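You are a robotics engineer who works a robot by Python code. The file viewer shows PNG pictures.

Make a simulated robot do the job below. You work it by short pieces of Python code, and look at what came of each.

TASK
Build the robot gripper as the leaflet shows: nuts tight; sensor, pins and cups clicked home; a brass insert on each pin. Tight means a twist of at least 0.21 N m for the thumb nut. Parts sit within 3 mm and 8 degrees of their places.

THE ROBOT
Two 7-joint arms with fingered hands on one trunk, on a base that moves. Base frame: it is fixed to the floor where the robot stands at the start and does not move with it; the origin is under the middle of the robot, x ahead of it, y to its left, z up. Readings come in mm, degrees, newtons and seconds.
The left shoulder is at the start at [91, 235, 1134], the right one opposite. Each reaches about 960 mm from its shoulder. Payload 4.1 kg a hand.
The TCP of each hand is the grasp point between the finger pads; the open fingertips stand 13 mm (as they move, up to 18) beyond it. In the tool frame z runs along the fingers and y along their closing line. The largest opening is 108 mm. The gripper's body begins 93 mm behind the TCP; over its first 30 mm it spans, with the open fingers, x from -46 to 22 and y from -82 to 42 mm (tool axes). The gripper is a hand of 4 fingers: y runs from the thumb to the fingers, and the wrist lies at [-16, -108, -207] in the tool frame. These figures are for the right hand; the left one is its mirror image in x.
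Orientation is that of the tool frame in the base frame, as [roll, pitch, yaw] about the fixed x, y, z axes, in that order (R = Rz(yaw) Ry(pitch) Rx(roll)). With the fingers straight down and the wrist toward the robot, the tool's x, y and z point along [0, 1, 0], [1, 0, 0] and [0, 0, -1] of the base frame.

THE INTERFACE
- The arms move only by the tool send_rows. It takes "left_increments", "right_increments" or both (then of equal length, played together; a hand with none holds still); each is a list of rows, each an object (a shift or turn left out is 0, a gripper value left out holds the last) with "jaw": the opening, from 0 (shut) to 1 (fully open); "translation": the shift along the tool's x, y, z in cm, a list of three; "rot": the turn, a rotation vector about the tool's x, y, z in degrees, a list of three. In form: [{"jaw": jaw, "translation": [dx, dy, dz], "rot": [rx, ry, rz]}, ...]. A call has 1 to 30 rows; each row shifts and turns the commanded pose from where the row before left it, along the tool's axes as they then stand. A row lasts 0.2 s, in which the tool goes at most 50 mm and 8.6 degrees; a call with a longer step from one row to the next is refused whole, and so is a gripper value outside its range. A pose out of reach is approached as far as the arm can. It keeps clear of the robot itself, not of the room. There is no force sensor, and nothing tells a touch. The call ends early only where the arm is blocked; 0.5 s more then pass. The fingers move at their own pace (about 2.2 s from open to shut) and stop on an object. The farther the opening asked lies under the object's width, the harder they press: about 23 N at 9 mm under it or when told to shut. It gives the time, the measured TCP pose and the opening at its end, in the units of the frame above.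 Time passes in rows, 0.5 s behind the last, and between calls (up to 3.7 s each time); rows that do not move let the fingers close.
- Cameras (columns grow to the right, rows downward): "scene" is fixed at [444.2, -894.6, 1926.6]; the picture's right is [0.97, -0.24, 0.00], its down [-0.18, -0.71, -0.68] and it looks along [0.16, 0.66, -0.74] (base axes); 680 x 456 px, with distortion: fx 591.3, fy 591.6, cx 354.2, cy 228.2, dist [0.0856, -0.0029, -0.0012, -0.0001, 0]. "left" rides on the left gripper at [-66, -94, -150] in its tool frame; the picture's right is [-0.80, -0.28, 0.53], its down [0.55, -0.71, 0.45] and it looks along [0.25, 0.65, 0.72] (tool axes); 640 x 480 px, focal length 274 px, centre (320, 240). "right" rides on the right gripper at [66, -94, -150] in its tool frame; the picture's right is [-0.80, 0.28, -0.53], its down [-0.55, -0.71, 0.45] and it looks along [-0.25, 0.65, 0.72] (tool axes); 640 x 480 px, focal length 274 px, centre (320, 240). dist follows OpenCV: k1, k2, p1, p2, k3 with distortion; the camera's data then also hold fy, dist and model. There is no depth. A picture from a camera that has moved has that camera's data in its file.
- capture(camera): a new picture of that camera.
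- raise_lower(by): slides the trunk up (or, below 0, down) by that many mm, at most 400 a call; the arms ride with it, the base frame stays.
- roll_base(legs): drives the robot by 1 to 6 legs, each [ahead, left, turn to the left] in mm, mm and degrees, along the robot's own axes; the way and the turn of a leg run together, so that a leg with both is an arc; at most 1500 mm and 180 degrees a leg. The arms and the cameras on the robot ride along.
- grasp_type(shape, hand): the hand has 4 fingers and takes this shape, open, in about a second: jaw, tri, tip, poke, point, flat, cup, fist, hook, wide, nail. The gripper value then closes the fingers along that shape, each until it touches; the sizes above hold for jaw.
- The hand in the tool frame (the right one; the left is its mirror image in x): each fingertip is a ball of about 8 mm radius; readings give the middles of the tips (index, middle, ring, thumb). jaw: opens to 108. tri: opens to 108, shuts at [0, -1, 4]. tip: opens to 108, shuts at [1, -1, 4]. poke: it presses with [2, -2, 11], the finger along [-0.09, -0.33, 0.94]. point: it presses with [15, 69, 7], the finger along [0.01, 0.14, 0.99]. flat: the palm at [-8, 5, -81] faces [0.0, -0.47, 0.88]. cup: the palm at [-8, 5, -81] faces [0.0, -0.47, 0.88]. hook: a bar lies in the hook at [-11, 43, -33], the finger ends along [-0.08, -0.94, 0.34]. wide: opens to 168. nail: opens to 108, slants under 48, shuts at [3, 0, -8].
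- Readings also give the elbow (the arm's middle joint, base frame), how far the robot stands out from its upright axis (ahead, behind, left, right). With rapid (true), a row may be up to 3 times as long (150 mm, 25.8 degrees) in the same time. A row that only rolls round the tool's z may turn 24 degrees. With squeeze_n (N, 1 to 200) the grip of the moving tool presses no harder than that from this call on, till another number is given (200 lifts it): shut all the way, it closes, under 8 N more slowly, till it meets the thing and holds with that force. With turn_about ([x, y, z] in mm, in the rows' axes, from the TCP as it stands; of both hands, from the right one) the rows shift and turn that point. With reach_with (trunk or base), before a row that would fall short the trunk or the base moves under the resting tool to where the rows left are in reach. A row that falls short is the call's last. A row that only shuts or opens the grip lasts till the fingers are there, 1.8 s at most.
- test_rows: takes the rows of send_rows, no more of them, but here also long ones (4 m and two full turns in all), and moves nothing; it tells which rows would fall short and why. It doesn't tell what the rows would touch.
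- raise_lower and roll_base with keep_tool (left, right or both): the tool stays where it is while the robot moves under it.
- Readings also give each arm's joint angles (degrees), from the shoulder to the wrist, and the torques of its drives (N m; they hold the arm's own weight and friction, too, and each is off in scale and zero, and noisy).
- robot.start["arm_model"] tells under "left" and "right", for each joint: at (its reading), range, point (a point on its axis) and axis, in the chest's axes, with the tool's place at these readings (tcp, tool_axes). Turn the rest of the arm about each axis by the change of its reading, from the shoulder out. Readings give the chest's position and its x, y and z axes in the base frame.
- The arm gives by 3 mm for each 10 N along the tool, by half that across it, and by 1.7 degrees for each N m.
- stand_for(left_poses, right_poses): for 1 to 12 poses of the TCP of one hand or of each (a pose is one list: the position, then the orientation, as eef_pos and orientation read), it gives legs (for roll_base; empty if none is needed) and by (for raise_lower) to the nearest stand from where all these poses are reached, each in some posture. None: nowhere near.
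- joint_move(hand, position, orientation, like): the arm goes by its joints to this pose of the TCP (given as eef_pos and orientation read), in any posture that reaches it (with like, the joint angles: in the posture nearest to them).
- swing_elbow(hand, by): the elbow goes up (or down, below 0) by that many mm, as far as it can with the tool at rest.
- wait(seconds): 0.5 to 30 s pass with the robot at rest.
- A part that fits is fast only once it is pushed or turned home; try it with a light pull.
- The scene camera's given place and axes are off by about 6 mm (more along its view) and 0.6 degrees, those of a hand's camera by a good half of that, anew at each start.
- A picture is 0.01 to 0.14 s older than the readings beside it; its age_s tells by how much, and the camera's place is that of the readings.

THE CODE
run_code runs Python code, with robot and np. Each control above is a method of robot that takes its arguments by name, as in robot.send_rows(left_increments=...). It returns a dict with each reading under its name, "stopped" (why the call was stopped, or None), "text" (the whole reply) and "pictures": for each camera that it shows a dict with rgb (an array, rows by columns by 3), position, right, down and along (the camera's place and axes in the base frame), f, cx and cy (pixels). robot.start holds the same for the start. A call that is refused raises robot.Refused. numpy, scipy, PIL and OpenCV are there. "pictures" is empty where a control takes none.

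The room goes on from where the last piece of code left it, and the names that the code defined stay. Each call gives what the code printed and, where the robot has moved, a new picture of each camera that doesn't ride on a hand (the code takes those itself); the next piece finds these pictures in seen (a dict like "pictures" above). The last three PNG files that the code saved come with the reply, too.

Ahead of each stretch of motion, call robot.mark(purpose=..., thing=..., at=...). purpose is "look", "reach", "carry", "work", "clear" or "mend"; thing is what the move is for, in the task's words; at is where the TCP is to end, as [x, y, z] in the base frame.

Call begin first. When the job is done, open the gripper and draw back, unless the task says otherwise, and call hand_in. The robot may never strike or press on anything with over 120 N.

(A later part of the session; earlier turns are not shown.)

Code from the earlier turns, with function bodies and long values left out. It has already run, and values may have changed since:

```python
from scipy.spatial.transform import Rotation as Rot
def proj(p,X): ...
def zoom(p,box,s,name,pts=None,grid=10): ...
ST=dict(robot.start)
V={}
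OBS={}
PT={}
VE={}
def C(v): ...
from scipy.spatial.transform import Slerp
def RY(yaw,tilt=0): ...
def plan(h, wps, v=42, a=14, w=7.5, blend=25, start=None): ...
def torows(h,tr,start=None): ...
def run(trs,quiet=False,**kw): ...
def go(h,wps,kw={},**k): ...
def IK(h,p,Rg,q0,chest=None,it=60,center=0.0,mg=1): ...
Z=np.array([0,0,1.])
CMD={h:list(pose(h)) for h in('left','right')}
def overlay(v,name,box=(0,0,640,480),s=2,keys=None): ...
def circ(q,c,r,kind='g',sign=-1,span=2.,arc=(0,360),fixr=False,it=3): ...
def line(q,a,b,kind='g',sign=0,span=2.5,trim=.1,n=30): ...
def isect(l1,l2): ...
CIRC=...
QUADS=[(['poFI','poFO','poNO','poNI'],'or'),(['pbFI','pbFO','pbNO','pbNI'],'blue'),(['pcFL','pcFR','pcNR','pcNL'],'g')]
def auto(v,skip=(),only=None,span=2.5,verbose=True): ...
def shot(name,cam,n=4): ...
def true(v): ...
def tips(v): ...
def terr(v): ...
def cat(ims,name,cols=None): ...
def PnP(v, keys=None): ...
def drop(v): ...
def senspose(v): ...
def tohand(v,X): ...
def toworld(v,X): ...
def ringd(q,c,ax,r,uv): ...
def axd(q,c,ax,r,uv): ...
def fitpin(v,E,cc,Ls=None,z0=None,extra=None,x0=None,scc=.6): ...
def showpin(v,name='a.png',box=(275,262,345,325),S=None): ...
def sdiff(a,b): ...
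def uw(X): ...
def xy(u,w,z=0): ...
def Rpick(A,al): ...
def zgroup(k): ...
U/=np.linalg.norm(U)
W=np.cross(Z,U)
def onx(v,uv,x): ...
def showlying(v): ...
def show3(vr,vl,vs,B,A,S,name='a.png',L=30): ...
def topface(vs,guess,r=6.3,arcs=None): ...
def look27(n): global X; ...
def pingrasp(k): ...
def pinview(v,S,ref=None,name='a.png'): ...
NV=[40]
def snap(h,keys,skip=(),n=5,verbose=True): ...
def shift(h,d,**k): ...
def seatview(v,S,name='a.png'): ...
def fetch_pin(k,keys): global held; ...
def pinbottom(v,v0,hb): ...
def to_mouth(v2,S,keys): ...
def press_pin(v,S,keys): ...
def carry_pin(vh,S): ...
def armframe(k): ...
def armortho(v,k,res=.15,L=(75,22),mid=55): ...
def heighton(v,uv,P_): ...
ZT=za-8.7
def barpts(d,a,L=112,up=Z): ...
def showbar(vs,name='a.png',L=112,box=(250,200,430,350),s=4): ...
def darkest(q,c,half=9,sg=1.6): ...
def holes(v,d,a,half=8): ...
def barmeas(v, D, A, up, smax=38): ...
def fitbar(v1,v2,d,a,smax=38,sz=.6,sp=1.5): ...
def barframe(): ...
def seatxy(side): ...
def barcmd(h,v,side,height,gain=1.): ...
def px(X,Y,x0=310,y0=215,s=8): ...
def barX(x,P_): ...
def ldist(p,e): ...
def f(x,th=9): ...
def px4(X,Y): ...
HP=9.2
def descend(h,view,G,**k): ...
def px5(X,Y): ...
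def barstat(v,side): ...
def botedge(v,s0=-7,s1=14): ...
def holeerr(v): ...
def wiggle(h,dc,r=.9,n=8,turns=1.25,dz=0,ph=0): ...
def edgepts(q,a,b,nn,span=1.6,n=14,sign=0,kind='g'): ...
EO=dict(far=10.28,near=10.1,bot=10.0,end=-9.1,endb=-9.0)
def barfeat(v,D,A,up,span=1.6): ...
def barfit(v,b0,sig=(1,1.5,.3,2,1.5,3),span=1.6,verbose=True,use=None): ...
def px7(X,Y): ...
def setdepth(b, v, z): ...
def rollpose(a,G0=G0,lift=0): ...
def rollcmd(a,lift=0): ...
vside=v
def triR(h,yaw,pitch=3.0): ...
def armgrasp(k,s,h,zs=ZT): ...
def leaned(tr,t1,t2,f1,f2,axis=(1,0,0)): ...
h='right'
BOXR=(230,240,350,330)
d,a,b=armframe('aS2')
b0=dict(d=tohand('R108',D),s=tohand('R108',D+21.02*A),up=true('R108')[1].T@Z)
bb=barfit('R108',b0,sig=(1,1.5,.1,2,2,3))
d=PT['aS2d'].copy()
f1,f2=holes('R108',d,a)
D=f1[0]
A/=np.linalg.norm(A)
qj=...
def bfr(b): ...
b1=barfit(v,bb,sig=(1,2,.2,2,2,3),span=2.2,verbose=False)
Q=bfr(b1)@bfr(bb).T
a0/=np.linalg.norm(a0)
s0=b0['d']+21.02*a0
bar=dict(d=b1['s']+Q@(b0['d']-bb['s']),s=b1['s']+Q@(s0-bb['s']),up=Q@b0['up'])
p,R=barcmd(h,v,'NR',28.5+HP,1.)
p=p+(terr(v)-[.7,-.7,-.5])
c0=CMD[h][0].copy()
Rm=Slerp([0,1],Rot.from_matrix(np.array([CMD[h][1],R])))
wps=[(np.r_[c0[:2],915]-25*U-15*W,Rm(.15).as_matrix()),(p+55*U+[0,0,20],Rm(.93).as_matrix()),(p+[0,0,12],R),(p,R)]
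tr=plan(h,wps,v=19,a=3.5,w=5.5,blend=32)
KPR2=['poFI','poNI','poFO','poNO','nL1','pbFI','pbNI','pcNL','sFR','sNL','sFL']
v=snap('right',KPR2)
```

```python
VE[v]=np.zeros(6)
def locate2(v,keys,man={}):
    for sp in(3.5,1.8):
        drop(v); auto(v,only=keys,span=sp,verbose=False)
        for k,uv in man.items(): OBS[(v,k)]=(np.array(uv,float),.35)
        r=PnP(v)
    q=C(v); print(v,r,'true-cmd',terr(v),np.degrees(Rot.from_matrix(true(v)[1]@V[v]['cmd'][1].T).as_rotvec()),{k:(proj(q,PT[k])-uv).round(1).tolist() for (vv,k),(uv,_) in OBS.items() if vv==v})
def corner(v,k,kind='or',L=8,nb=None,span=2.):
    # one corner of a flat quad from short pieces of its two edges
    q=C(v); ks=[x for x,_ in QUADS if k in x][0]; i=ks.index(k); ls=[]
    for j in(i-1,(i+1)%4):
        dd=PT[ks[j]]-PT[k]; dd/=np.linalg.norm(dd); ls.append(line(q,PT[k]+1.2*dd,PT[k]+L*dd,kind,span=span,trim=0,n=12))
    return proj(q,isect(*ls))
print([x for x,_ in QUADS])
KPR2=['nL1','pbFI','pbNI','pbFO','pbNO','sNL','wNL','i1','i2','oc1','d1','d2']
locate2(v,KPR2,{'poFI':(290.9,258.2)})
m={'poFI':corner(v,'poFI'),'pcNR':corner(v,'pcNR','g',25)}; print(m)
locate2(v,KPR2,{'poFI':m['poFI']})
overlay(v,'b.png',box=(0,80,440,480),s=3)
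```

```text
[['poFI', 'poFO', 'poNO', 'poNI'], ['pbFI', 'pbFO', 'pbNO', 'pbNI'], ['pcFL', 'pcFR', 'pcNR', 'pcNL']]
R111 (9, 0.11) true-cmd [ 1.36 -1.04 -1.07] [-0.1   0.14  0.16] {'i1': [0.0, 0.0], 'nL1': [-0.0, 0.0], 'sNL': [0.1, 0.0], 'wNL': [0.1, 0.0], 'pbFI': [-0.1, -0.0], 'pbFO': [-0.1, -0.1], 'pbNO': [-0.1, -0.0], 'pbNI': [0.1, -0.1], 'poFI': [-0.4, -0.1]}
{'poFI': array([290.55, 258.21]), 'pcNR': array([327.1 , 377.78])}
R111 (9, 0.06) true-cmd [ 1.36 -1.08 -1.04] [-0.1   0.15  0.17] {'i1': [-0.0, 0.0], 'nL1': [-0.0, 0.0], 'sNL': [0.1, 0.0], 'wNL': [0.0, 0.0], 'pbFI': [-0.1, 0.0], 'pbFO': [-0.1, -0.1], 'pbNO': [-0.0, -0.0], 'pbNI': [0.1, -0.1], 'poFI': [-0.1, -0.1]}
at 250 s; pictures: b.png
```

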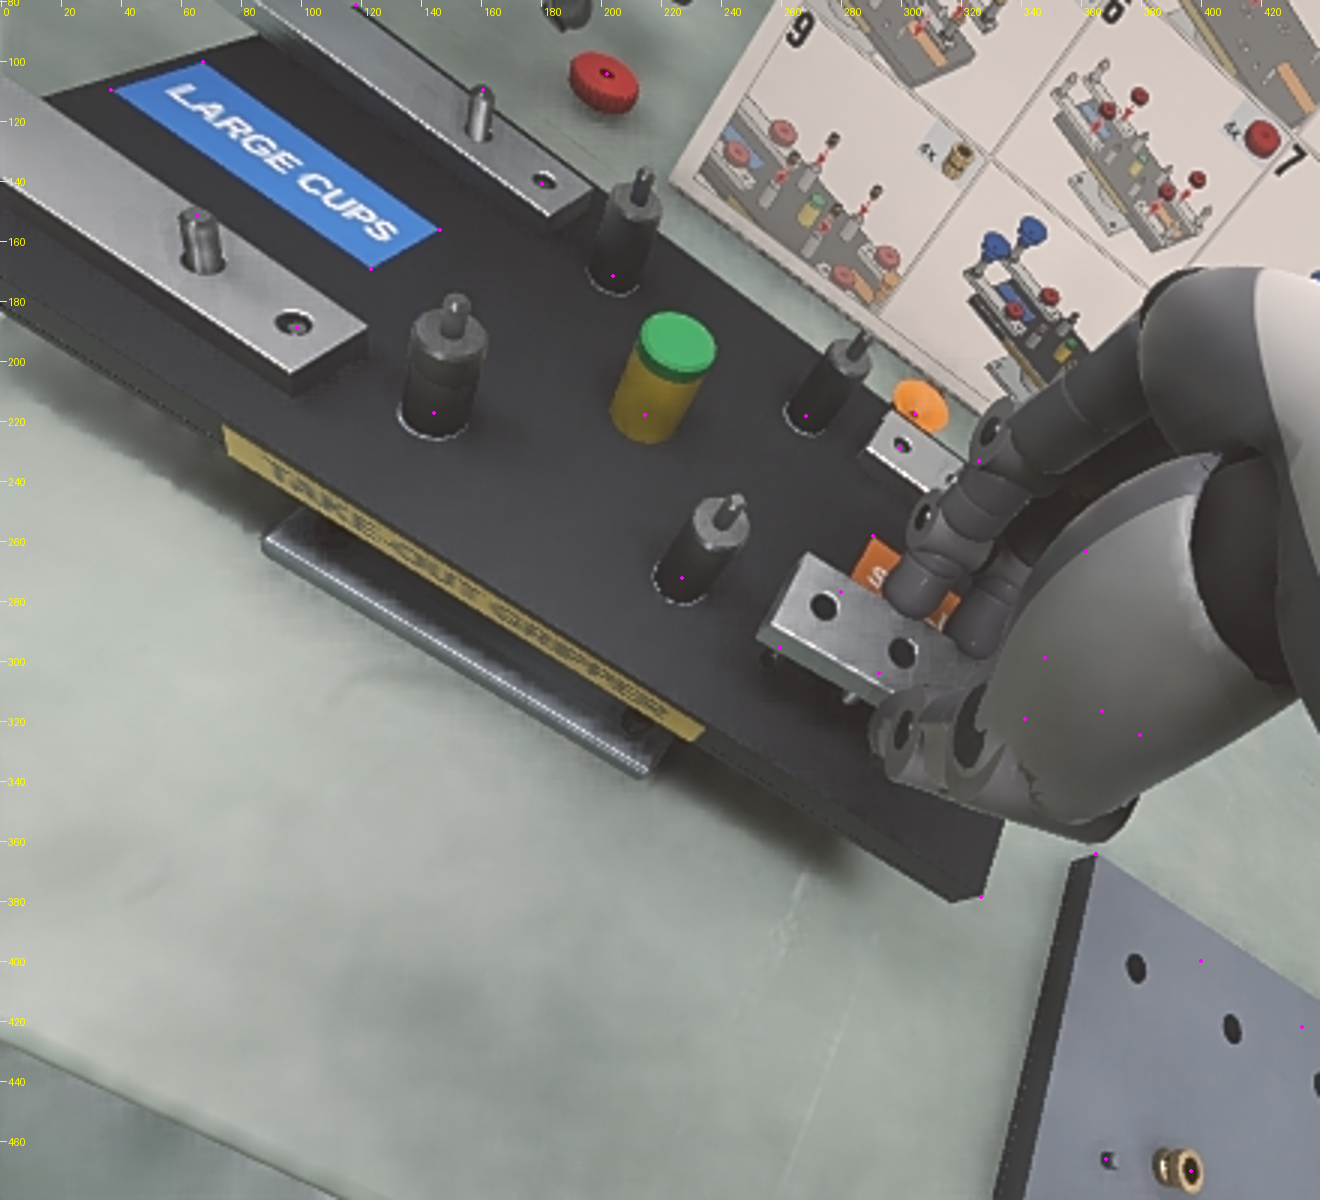

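```python
def barfeat(v,D,A,up,span=1.6):
    q=C(v); B_=np.cross(up,A); B_*=np.sign((q['position']-D)@B_); F={}; dr=.3 if v[0]=='R' else 0
    for k,c,r in(('d',D,2.85+dr),('s',D+21.02*A,3.25+dr)):
        f=circ(q,c,r,'g',1,span=span)
        if f and f[2]<.2 and f[3]>.85 and abs(f[1]-r)<.3: F[k]=proj(q,f[0])
    E=dict(far=(D-7*A-EO['far']*B_,D+7*A-EO['far']*B_,B_),near=(D-7*A+EO['near']*B_,D+12*A+EO['near']*B_,B_),bot=(D-7*A+EO['bot']*B_-HP*up,D+12*A+EO['bot']*B_-HP*up,B_),
           end=(D+EO['end']*A-8*B_,D+EO['end']*A+8*B_,A),endb=(D+EO['endb']*A-7*B_-HP*up,D+EO['endb']*A+7*B_-HP*up,A))
    for k,(a,b,nn) in E.items():
        e=edgepts(q,a,b,nn,span=span if k[:3]!='end' else min(span,1.1))
        if e is not None: F[k]=proj(q,e[0])
    return F,E
bar1=dict(d=np.array([28.48,-.25,5.27]),s=np.array([7.54,-.79,4.62]),up=np.array([.033,.05,-1.])); bar1['up']/=np.linalg.norm(bar1['up'])
us=('d','s','far','near','bot'); r1=barfit('R102',bar1,sig=(1,2,.2,2,1.5,3),use=us)
q=C(v); D=toworld(v,bar['d']); f1,f2=holes(v,D-2*W-.8*U,U,4); print(np.linalg.norm(f1[0]-f2[0]),f1[1:],f2[1:])
g=dict(d=tohand(v,f1[0]),s=tohand(v,f2[0]),up=bar['up']); r2=barfit(v,g,sig=(1,2,.2,2,1.5,3),use=us); print(r1,r2)
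# spacing in the same way for the first bar
D=toworld('R102',bar1['d']); f1,f2=holes('R102',D,U,4); print(np.linalg.norm(f1[0]-f2[0]))
```

```text
barfit R102 along,across,up,roll,pitch,yaw [ 0.13 -0.05  0.01  0.46  0.17  0.32] ['d', 's', 'far', 'near', 'bot'] [-0.2  0.2 -0.   0.1  0.2 -0.2  0.3  0.1 -0.1  0.5]
20.90894683866923 (np.float64(3.1625859654693027), 0.042429993395980414, np.float64(1.0)) (np.float64(3.540122373268649), 0.07251806779003234, np.float64(1.0))
barfit R111 along,across,up,roll,pitch,yaw [-0.06  0.07 -0.05 -0.    0.39  0.35] ['d', 's', 'far', 'near', 'bot'] [-0.4 -0.1  0.6 -0.1 -0.1  0.7  0.4 -0.5 -0.3 -0.6]
{'d': array([28.36, -0.43,  5.17]), 's': array([ 7.35, -0.86,  4.59]), 'up': array([ 0.03,  0.04, -1.  ])} {'d': array([27.51, -3.47,  5.21]), 's': array([ 6.5 , -3.32,  4.82]), 'up': array([ 0.02,  0.05, -1.  ])}
20.984621134276395
at 250 s; pictures: none, as the robot has not moved
```

```python
bar=setdepth(r2,v,5.0); barstat(v,'NR')
p,R=barcmd(h,v,'NR',25.2+HP,1.); print(p-CMD[h][0])
go(h,[(p+[0,0,1.5],R),(p,R)],v=2,a=1.5,w=2.5,blend=.5)
def snapNR():
    v='R%d'%NV[0]; NV[0]+=1; shot(v,'right',5); locate2(v,KPR2)
    try: locate2(v,KPR2,{'poFI':corner(v,'poFI')})
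    except Exception as e: print('no corner')
    return v
v=snapNR(); barstat(v,'NR'); print(holeerr(v)); showbar([v],L=82,box=BOXR,s=7)
```

```text
stud hole [-0.3  -0.17 27.65] dowel hole [-0.26 -1.86 27.79] tilt u,w [0.38 0.18]
[-0.21 -0.58 -2.4 ]
right t 251.5 pos [589.9 -43.1 909.2] ori [177.4, -0.8, 109.6] w 12.3 err [-0.06 -1.7  -1.35] [-0.39  0.22  0.08]
R112 (8, 0.08) true-cmd [-0.14 -0.9  -0.48] [-0.29  0.23 -0.01] {'i1': [-0.0, -0.0], 'nL1': [0.1, 0.1], 'sNL': [-0.0, 0.0], 'wNL': [0.1, -0.0], 'pbFI': [0.1, 0.1], 'pbFO': [-0.1, -0.1], 'pbNO': [-0.1, -0.0], 'pbNI': [0.0, -0.1]}
R112 (9, 0.09) true-cmd [-0.14 -0.87 -0.48] [-0.3   0.23 -0.01] {'i1': [-0.0, -0.0], 'nL1': [0.1, 0.1], 'sNL': [-0.0, 0.0], 'wNL': [0.1, 0.0], 'pbFI': [0.1, 0.1], 'pbFO': [-0.1, -0.1], 'pbNO': [-0.2, -0.0], 'pbNI': [0.0, -0.1], 'poFI': [-0.0, -0.2]}
stud hole [-0.68 -1.35 25.76] dowel hole [-0.7  -1.29 25.69] tilt u,w [-0.18  0.14]
[array([0.54, 1.4 ]), array([0.44, 0.53])]
at 252 s; pictures: scene, a.png
```

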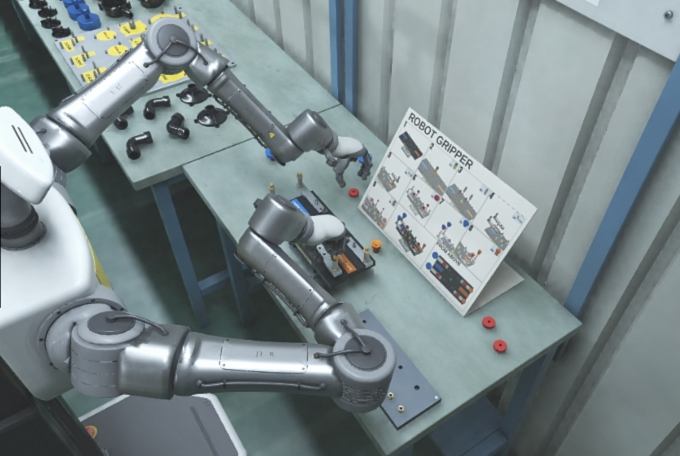

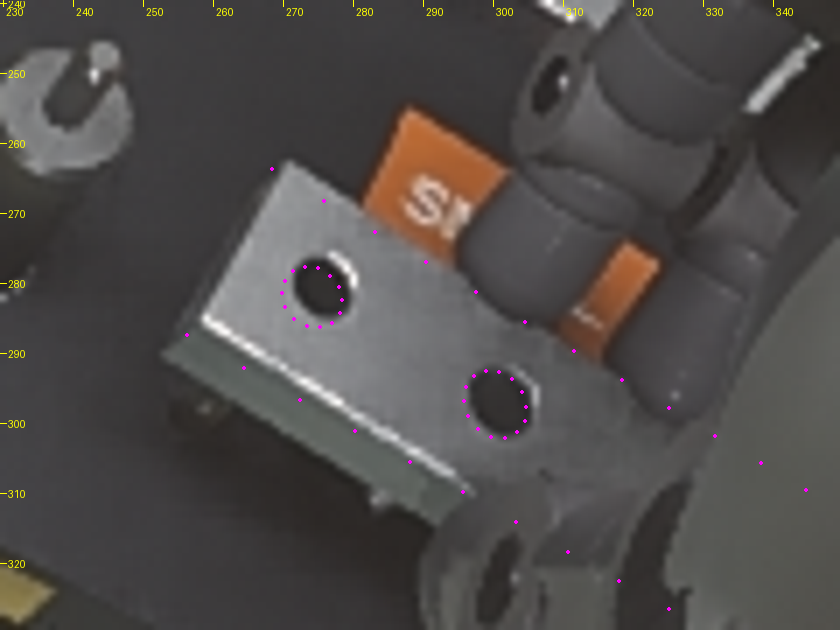

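```python
bar=barfit(v,bar,sig=(1,2,.1,1,1,3),use=us,span=2.2); barstat(v,'NR')
p,R=barcmd(h,v,'NR',21.3+HP,.75); c0=CMD[h][0]; print(p-c0)
go(h,[(np.r_[p[:2],c0[2]-1],R),(p,R)],v=1.6,a=1.,w=2,blend=.4)
v=snapNR(); print(holeerr(v)); bar=barfit(v,bar,sig=(1,2,.1,1,1,3),use=us,span=2.2); barstat(v,'NR'); showbar([v],L=82,box=BOXR,s=7)
```

```text
barfit R112 along,across,up,roll,pitch,yaw [ 0.47  0.42 -0.01 -0.41  0.24 -2.26] ['d', 's', 'far', 'near', 'bot'] [-0.2 -0.3  0.3  0.1 -0.2  0.8 -0.1 -0.3 -0.4  0.1]
stud hole [-0.25 -0.88 25.76] dowel hole [-0.25  0.01 25.78] tilt u,w [0.07 0.55]
[ 0.74  0.17 -4.43]
right t 253.0 pos [590.7 -43.9 905.7] ori [176.8, -1.0, 111.3] w 12.6 err [ 0.   -2.67 -0.43] [-0.1   0.12 -0.06]
R113 (8, 0.07) true-cmd [ 0.79 -1.44  0.06] [-0.    0.17 -0.02] {'i1': [-0.0, -0.0], 'nL1': [0.1, 0.1], 'sNL': [-0.1, -0.0], 'wNL': [0.1, 0.1], 'pbFI': [-0.0, 0.1], 'pbFO': [-0.1, -0.1], 'pbNO': [-0.1, -0.0], 'pbNI': [0.0, -0.1]}
R113 (9, 0.1) true-cmd [ 0.79 -1.38  0.05] [-0.01  0.16 -0.02] {'i1': [-0.0, -0.0], 'nL1': [0.1, 0.1], 'sNL': [-0.0, -0.0], 'wNL': [0.1, 0.1], 'pbFI': [-0.0, 0.1], 'pbFO': [-0.1, -0.1], 'pbNO': [-0.1, -0.1], 'pbNI': [0.1, -0.1], 'poFI': [-0.2, -0.2]}
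[array([ 0.  , -0.18]), array([-0.05, -0.13])]
barfit R113 along,across,up,roll,pitch,yaw [-0.02 -0.1  -0.01 -0.28  0.08  0.31] ['d', 's', 'far', 'near', 'bot'] [-0.4  0.1  0.3 -0.   0.3  0.3  0.1 -0.2 -0.1 -0.2]
stud hole [ 0.64  0.36 21.85] dowel hole [ 0.62  0.48 21.98] tilt u,w [0.35 0.26]
at 253 s; pictures: scene, a.png
```

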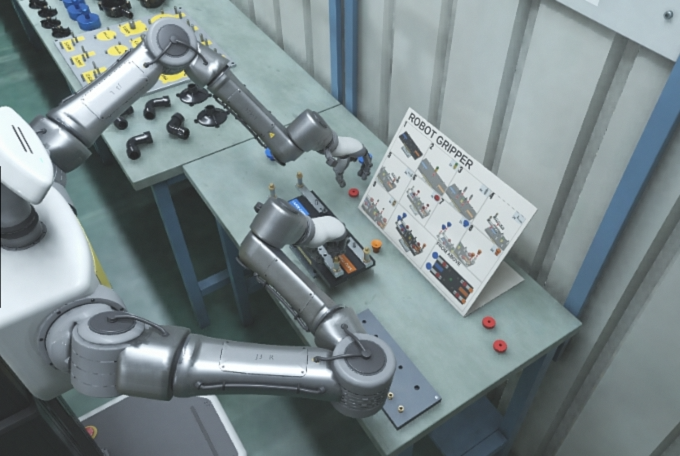

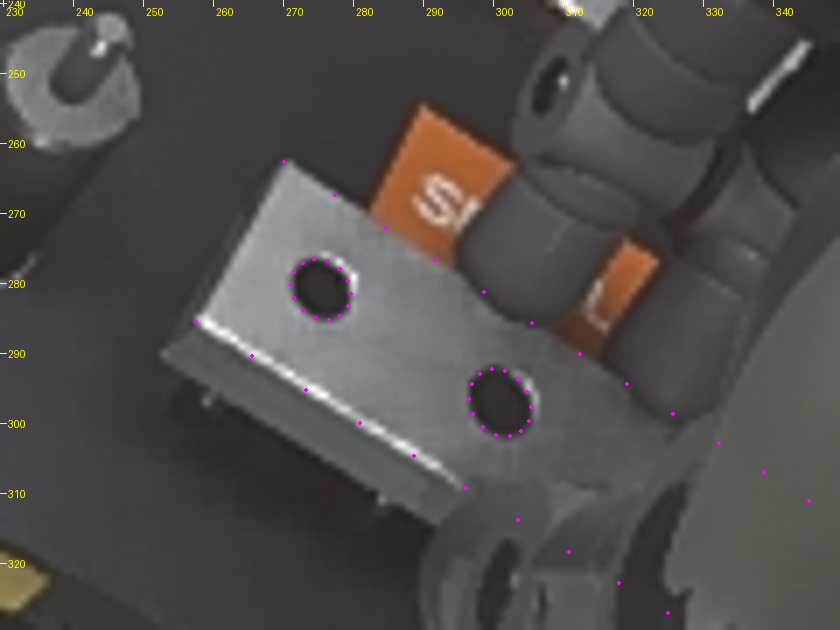

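```python
c0=CMD[h][0]; dl=-.5*U-.25*W
go(h,[(c0+dl+[0,0,-.5],),(c0+dl+[0,0,-4],)],v=1.6,a=1.,blend=.3)
v=snapNR(); print(holeerr(v)); bar=barfit(v,bar,sig=(1,2,.1,1,1,3),use=us,span=2.); barstat(v,'NR'); showbar([v],L=82,box=BOXR,s=7)
```

```text
right t 254.3 pos [590.6 -42.1 902.1] ori [176.8, -1.0, 111.3] w 12.5 err [ 0.31 -1.26 -0.03] [-0.1   0.12 -0.06]
R114 (8, 0.07) true-cmd [ 0.32 -1.68 -0.06] [ 0.01  0.18 -0.01] {'i1': [-0.0, 0.0], 'nL1': [0.1, 0.1], 'sNL': [0.0, 0.1], 'wNL': [0.0, 0.0], 'pbFI': [-0.1, -0.0], 'pbFO': [-0.1, -0.1], 'pbNO': [-0.1, -0.0], 'pbNI': [0.1, -0.1]}
R114 (9, 0.09) true-cmd [ 0.33 -1.64 -0.05] [-0.    0.17 -0.01] {'i1': [-0.0, 0.0], 'nL1': [0.0, 0.1], 'sNL': [0.0, 0.1], 'wNL': [0.0, 0.0], 'pbFI': [-0.1, -0.0], 'pbFO': [-0.1, -0.1], 'pbNO': [-0.1, -0.0], 'pbNI': [0.1, -0.1], 'poFI': [-0.0, -0.3]}
[array([-0.01,  0.04]), array([-0.05,  0.03])]
barfit R114 along,across,up,roll,pitch,yaw [-0.03  0.05 -0.01  0.05  0.03  0.06] ['d', 's', 'far', 'near', 'bot'] [-0.2  0.   0.2  0.   0.2  0.3  0.1  0.1 -0.2 -0.3]
stud hole [ 0.18 -0.36 17.74] dowel hole [ 0.17 -0.27 17.89] tilt u,w [0.39 0.22]
at 254 s; pictures: scene, a.png
```

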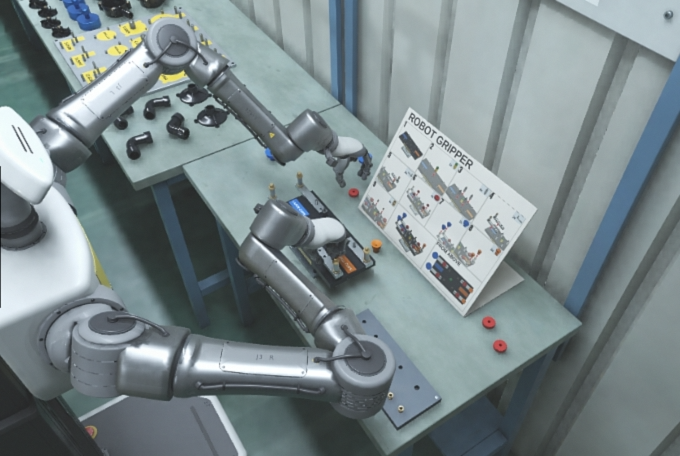

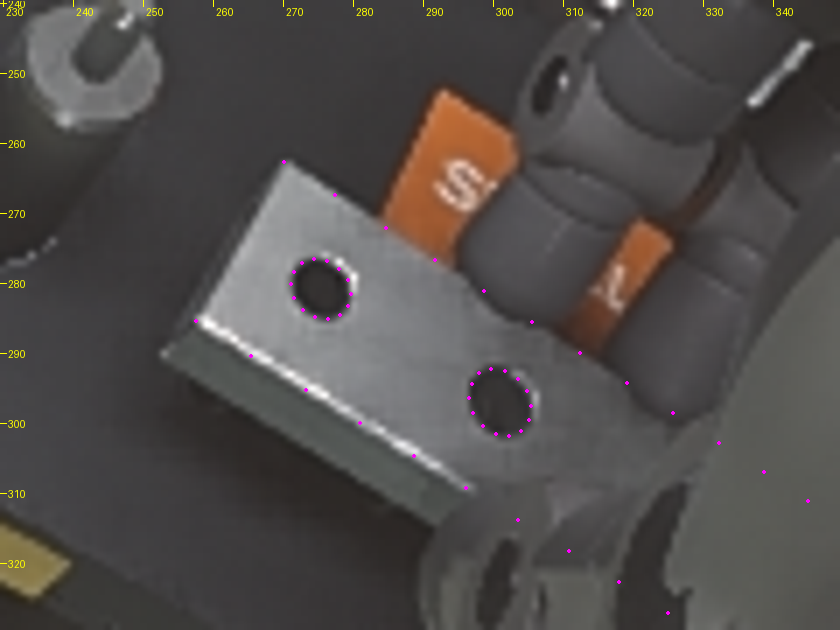

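```python
c0=CMD[h][0]; dl=-.1*U+.15*W
go(h,[(c0+dl+[0,0,-2],),(c0+dl+[0,0,-12.6],)],v=2.6,a=1.,blend=.5)
v=snapNR(); print(holeerr(v)); barstat(v,'NR'); showbar([v],L=82,box=BOXR,s=7)
```

```text
right t 256.4 pos [591.9 -43.2 890.1] ori [176.8, -1.0, 111.3] w 11.9 err [ 1.5  -2.5   0.57] [-0.1   0.12 -0.06]
R115 (8, 0.09) true-cmd [ 1.08 -1.08 -0.28] [-0.    0.17 -0.02] {'i1': [-0.0, -0.0], 'nL1': [0.2, 0.1], 'sNL': [0.0, 0.0], 'wNL': [0.1, -0.0], 'pbFI': [-0.1, 0.1], 'pbFO': [-0.1, -0.1], 'pbNO': [-0.2, -0.0], 'pbNI': [0.1, -0.1]}
R115 (9, 0.11) true-cmd [ 1.09 -1.03 -0.28] [-0.01  0.16 -0.02] {'i1': [-0.0, -0.0], 'nL1': [0.2, 0.1], 'sNL': [0.0, 0.1], 'wNL': [0.1, -0.0], 'pbFI': [-0.1, 0.1], 'pbFO': [-0.2, -0.1], 'pbNO': [-0.3, -0.0], 'pbNI': [0.1, -0.0], 'poFI': [-0.1, -0.3]}
[array([-0.14, -0.9 ]), array([-0.13, -0.52])]
stud hole [-0.22  0.71  4.92] dowel hole [-0.24  0.8   5.05] tilt u,w [0.38 0.22]
at 256 s; pictures: scene, a.png
```

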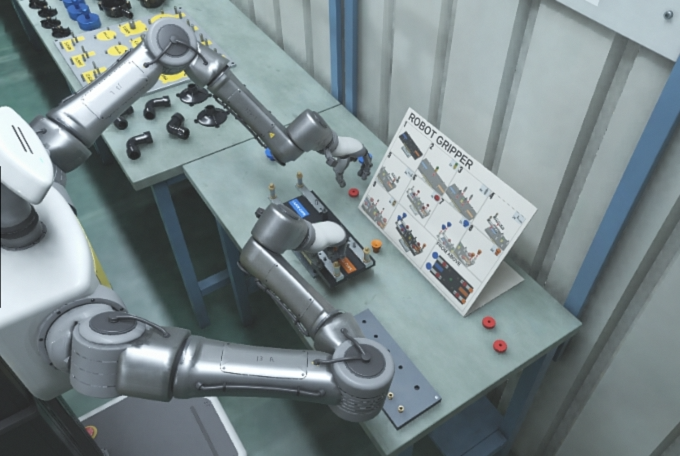

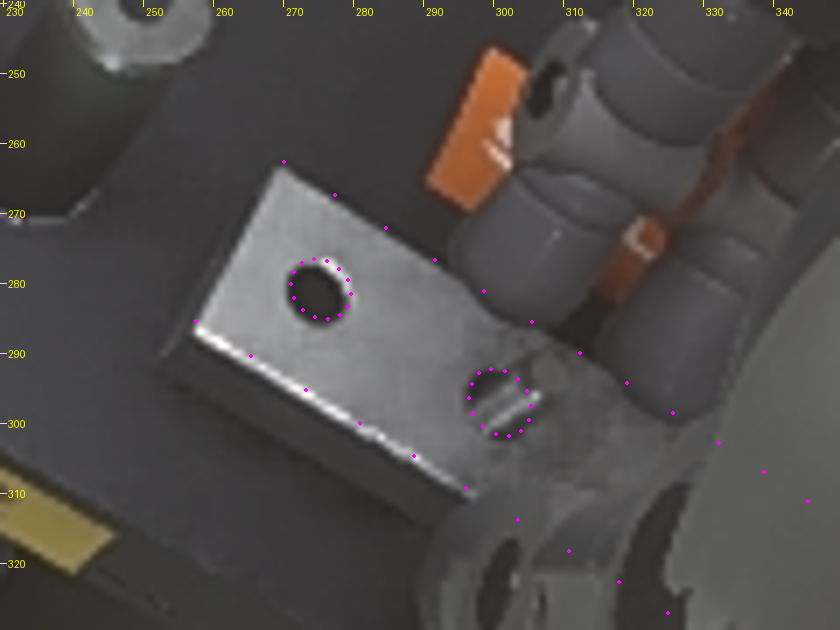

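```python
go(h,[(CMD[h][0]+[0,0,-5.4]-.5*W,)],v=2.2,a=1.2)
v=snapNR(); barstat(v,'NR'); print(holeerr(v),ST['right_fingertips']); showbar([v],L=82,box=BOXR,s=7)
vl=snap('left',['nL1','nL2','oc1','oc2']); overlay(vl,'b.png',s=2)
print(CIRC['nL1'],CIRC['nR1'],[ (k,uw(PT[k]).round()) for k in('nL1','nL2','nR1','nR2','bc1','oc1','oc2','i1','i2','i3','i4','d1','d2','d3','d4')])
```

```text
right t 257.7 pos [592.7 -41.9 885.7] ori [176.8, -1.0, 111.3] w 13.1 err [ 2.77 -1.03  1.57] [-0.1   0.12 -0.06]
R116 (8, 0.1) true-cmd [ 1.32 -0.88  0.32] [-0.02  0.14 -0.01] {'i1': [-0.0, -0.0], 'nL1': [0.0, 0.1], 'sNL': [-0.2, 0.0], 'wNL': [0.2, -0.0], 'pbFI': [0.0, 0.1], 'pbFO': [0.0, -0.1], 'pbNO': [-0.0, -0.0], 'pbNI': [0.2, -0.0]}
R116 (9, 0.13) true-cmd [ 1.33 -0.83  0.33] [-0.03  0.13 -0.01] {'i1': [-0.1, 0.0], 'nL1': [0.0, 0.1], 'sNL': [-0.2, 0.1], 'wNL': [0.2, 0.0], 'pbFI': [0.0, 0.1], 'pbFO': [-0.0, -0.1], 'pbNO': [-0.1, -0.1], 'pbNI': [0.2, 0.0], 'poFI': [0.0, -0.4]}
stud hole [-0.32  0.51  0.12] dowel hole [-0.34  0.6   0.25] tilt u,w [0.35 0.19]
[array([-0.08, -0.68]), array([ 0.04, -0.3 ])] [[10.3, 11.9, 4.2], [-8.5, 12.0, 5.1], [-27.5, -4.7, -71.0], [-1.5, -18.6, 3.3]]
L117 located (2, 0.02) ['nL1', 'nL2'] true-cmd [ 0.07  3.88 -1.05] [-0.18 -0.1  -0.19]
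(3, 'red', 1) (3, 'red', 1) [('nL1', array([-126.,  179.,  -54.])), ('nL2', array([-387.,  162.,  -54.])), ('nR1', array([387., 198., -54.])), ('nR2', array([444., 177., -54.])), ('bc1', array([-379.,   68.,  -46.])), ('oc1', array([ 69., 116., -48.])), ('oc2', array([-347.,  251.,  -48.])), ('i1', array([257., -81., -42.])), ('i2', array([334., -90., -42.])), ('i3', array([413., -92., -42.])), ('i4', array([447., -91., -42.])), ('d1', array([235., -87., -54.])), ('d2', array([280., -88., -54.])), ('d3', array([325., -88., -54.])), ('d4', array([370., -87., -54.]))]
at 258 s; pictures: scene, a.png, b.png
```

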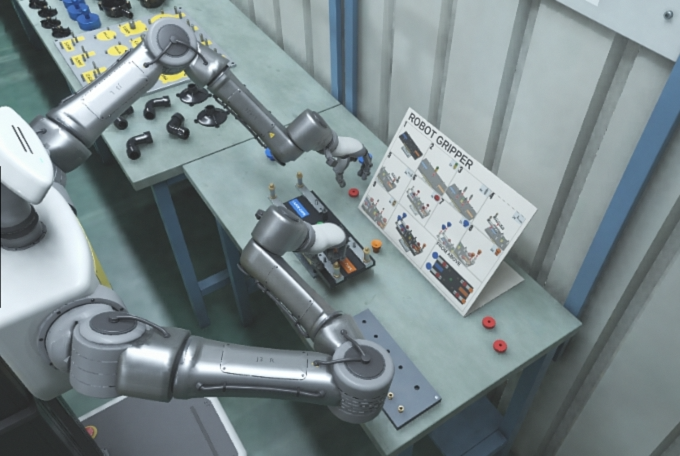

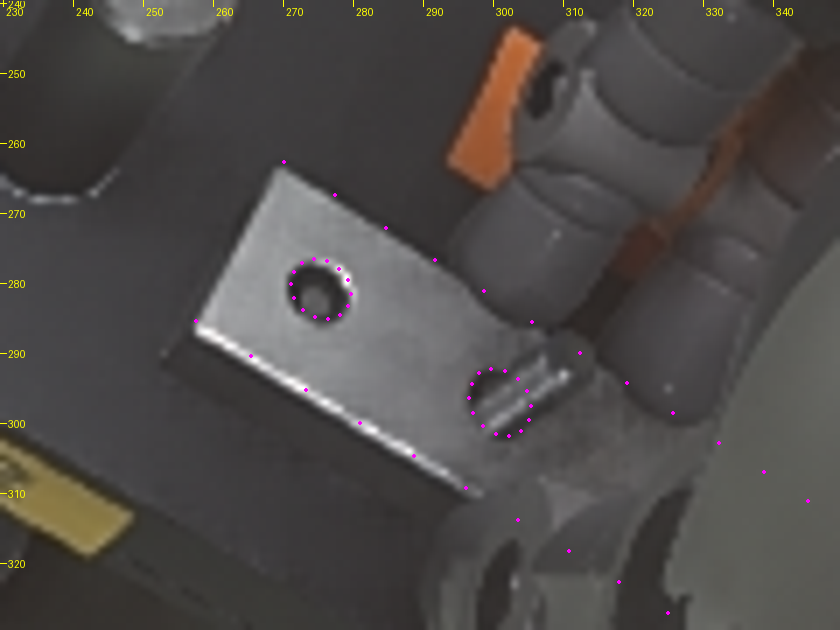

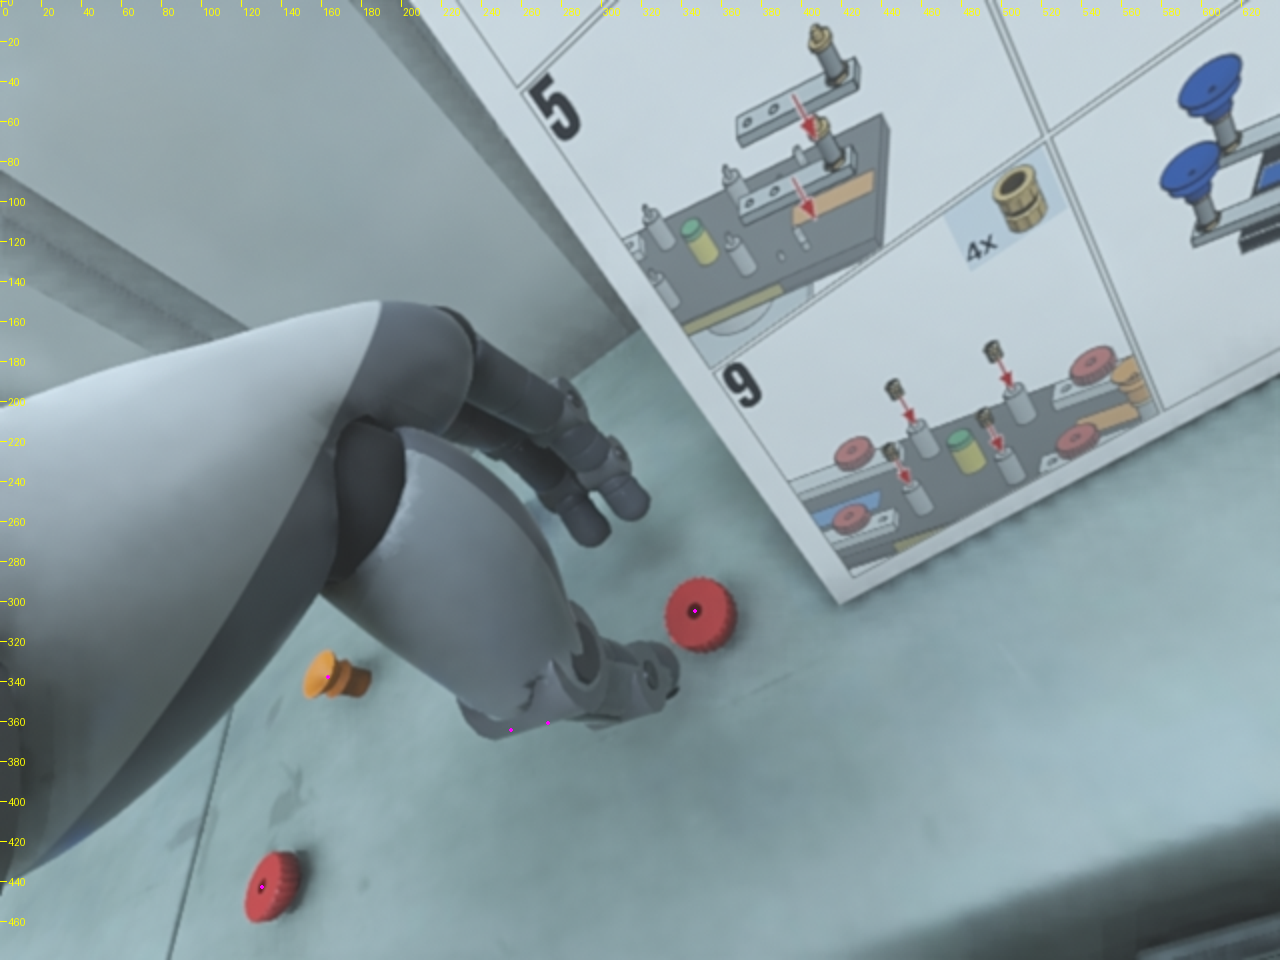

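```python
def ring(c,r,z,n=28):
    th=np.linspace(0,2*np.pi,n,endpoint=False); return np.c_[c[0]+r*np.cos(th),c[1]+r*np.sin(th),np.full(n,z)]
def nutpts(c,r=14,t=9.5,hub=7,H=15.): return np.r_[ring(c,r,c[2]),ring(c,r,c[2]-t),ring(c,hub,c[2]-H,16),ring(c,3,c[2],10)]
cat([zoom(C(vl),(325,280,380,335),9,None,proj(C(vl),nutpts(PT['nL1']))),zoom(C(vside),(112,76,167,131),9,None,proj(C(vside),nutpts(PT['nL2']))),zoom(C('R107'),(395,405,450,465),9,None,proj(C('R107'),nutpts(PT['nR1'])))],'a.png')
```

```text
at 258 s; pictures: a.png
```

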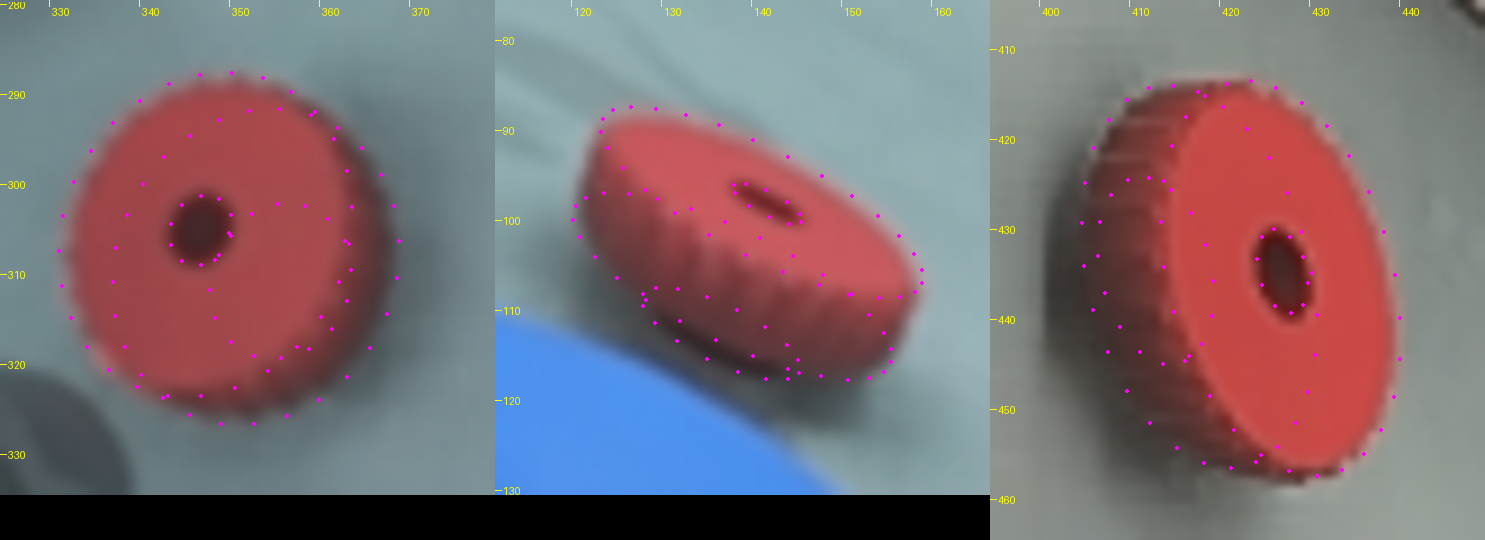

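```python
def nutgrasp(k,h,yaw):
    Rn=RY(yaw,-1.8); G=PT[k].copy(); G[2]=ZT+11; return G-Rn@[.5 if h=='left' else -.5,0.,4],Rn
GnR,RnR=nutgrasp('nR1','right',112); GnL,RnL=nutgrasp('nL1','left',112)
c0=CMD['right'][0].copy()
robot.mark(purpose='clear',thing='second short arm',at=[float(x) for x in c0+[0,0,70]])
run({'right':[(c0+[0,0,.8],CMD['right'][1],.25)]},quiet=True)
pH=GnR+[0,0,40]-[.8,-1.3,-.5]
trR=plan('right',[(c0+[0,0,82],None,.27),(np.r_[GnR[:2]-20*W[:2],955],RnR,.4),(pH+[0,0,35],None,.4),(pH,None,.4)],v=38,a=12,blend=28)
print(len(trR),robot.test_rows(right_increments=torows('right',trR))['text'][:200])
c=GnL-terr(vl)-[0,0,1.]; cl=CMD['left'][0]
trL=plan('left',[(np.r_[c[:2],cl[2]-10],None,.4),(c,None,.4)],v=7,a=3,blend=4)
robot.mark(purpose='reach',thing='thumb nuts',at=[float(x) for x in GnR])
run({'left':trL,'right':trR})
vl=snap('left',['nL1','nL2','oc1']); print([uw(t) for t in tips(vl)],tohand(vl,PT['nL1']))
vr=snap('right',['nR1','nR2']); print(tohand(vr,PT['nR1']))
zoom(C(vl),(260,230,380,340),7,'a.png'); overlay(vr,'b.png',s=2)
```

```text
18 every row is in reach
right fingertips at the last pose, as now bent (base frame): [[929.0, -222.0, 853.0], [936.0, -239.0, 853.0], [914.0, -267.0, 917.0], [891.0, -249.0, 852.0]]
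left t 263.3 pos [719.3 235.8 816.4] ori [178.2, 0.2, 112.0] w 43.1 err [-0.5   4.1   0.44] [-0.19 -0.07  0.  ]
right t 263.3 pos [ 914.4 -239.6  855.3] ori [178.4, -0.1, 112.0] w 42.2 err [ 2.08 -2.21 -1.1 ] [0.02 0.22 0.  ]
L118 located (2, 0.02) ['nL1', 'nL2'] true-cmd [-0.31  3.67  0.18] [-0.11 -0.12 -0.17]
[array([-117.85,  207.27,  -57.4 ]), array([-136.27,  207.57,  -56.82]), array([-152.91,  168.18,    5.5 ]), array([-125.99,  147.78,  -58.25])] [0.56 0.54 0.27]
R119 located (2, 0.06) ['nR1', 'nR2'] true-cmd [ 1.93 -1.39 -1.24] [-0.01  0.14 -0.05]
[-0.02 -2.03 39.24]
at 263 s; pictures: scene, a.png, b.png
```

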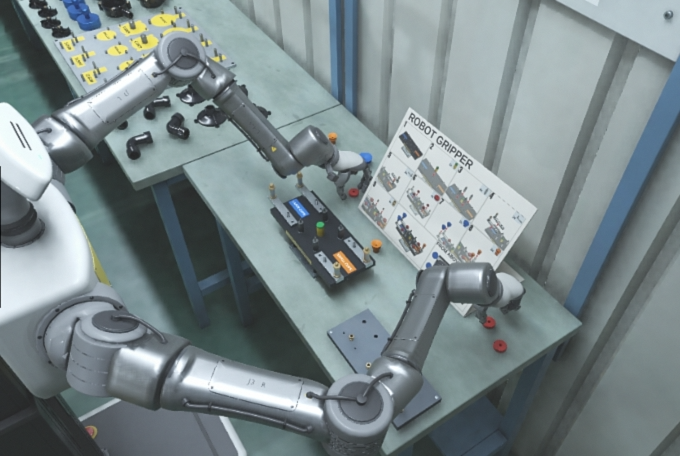

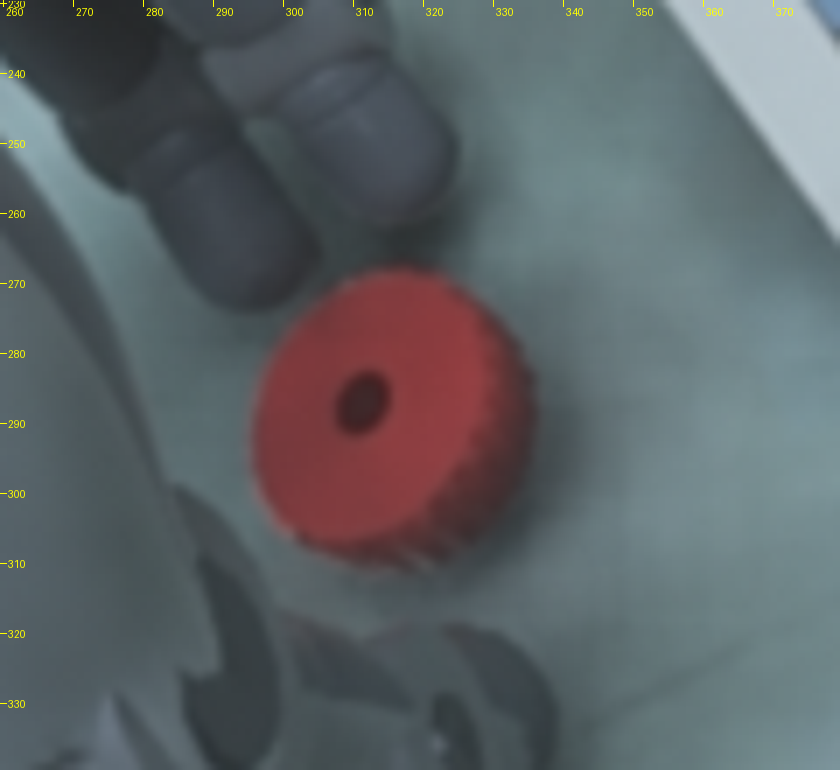

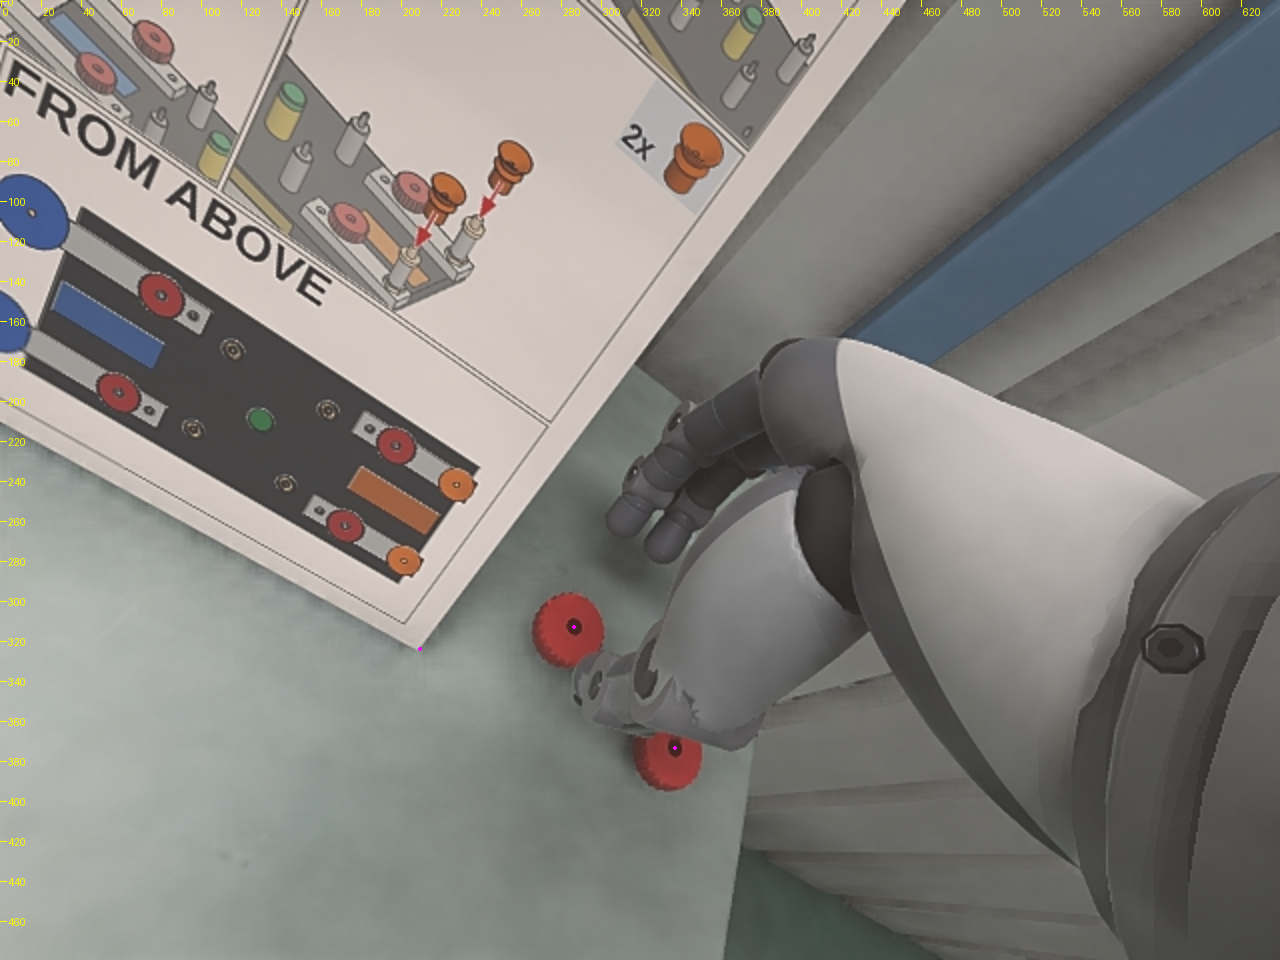

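```python
c=GnR-terr(vr)-[0,0,.8]; cr=CMD['right'][0]
trR=plan('right',[(np.r_[c[:2],cr[2]-10],None,.4),(c,None,.4)],v=9,a=4,blend=4)
trL=[(CMD['left'][0],CMD['left'][1],0.)]*len(trR)
run({'left':trL,'right':trR},squeeze_n=14); print(ST['left_fingertips'])
vl=snap('left',['nL2']); vr=snap('right',['nR1','nR2']); print([uw(t) for t in tips(vr)],tohand(vr,PT['nR1']))
def nutmeas(v,c,up=None):
    q=C(v); f=circ(q,darkest(q,c,5),3,'red',1,span=1.6); return f
f=nutmeas(vl,PT['nL1']); print(f,tohand(vl,f[0]))
cat([zoom(C(vl),(270,240,360,330),7,None,proj(C(vl),nutpts(f[0]))),zoom(C(vr),(270,240,360,330),7,None)],'a.png')
```

```text
left t 266.0 pos [719.4 235.8 816.2] ori [178.2, 0.2, 111.9] w 18.7 err [-0.4   4.1   0.24] [-0.19 -0.07 -0.1 ]
right t 266.0 pos [ 912.6 -238.6  815.5] ori [178.4, -0.1, 112.0] w 42.2 err [ 1.41 -1.3  -0.84] [0.02 0.22 0.  ]
[[-10.2, 14.5, 4.9], [9.5, 15.0, 4.0], [26.0, -5.3, -71.4], [0.6, -19.9, 3.9]]
L120 located (1, 0.0) ['nL2'] true-cmd [-0.19  3.83  0.24] [-0.15 -0.13 -0.16]
R121 located (1, 0.01) ['nR1'] true-cmd [ 0.66 -0.69 -0.4 ] [ 0.02  0.16 -0.12]
[array([375.41, 226.21, -56.98]), array([393.4, 226.8, -57.3]), array([412.33, 188.63,   6.18]), array([388.26, 168.88, -57.46])] [-1.63  1.05  0.09]
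(array([717.  , 236.03, 815.88]), np.float64(2.967539404465313), 0.032354254942672966, np.float64(1.0)) [ 1.44 -2.25  0.24]
at 266 s; pictures: scene, a.png
```

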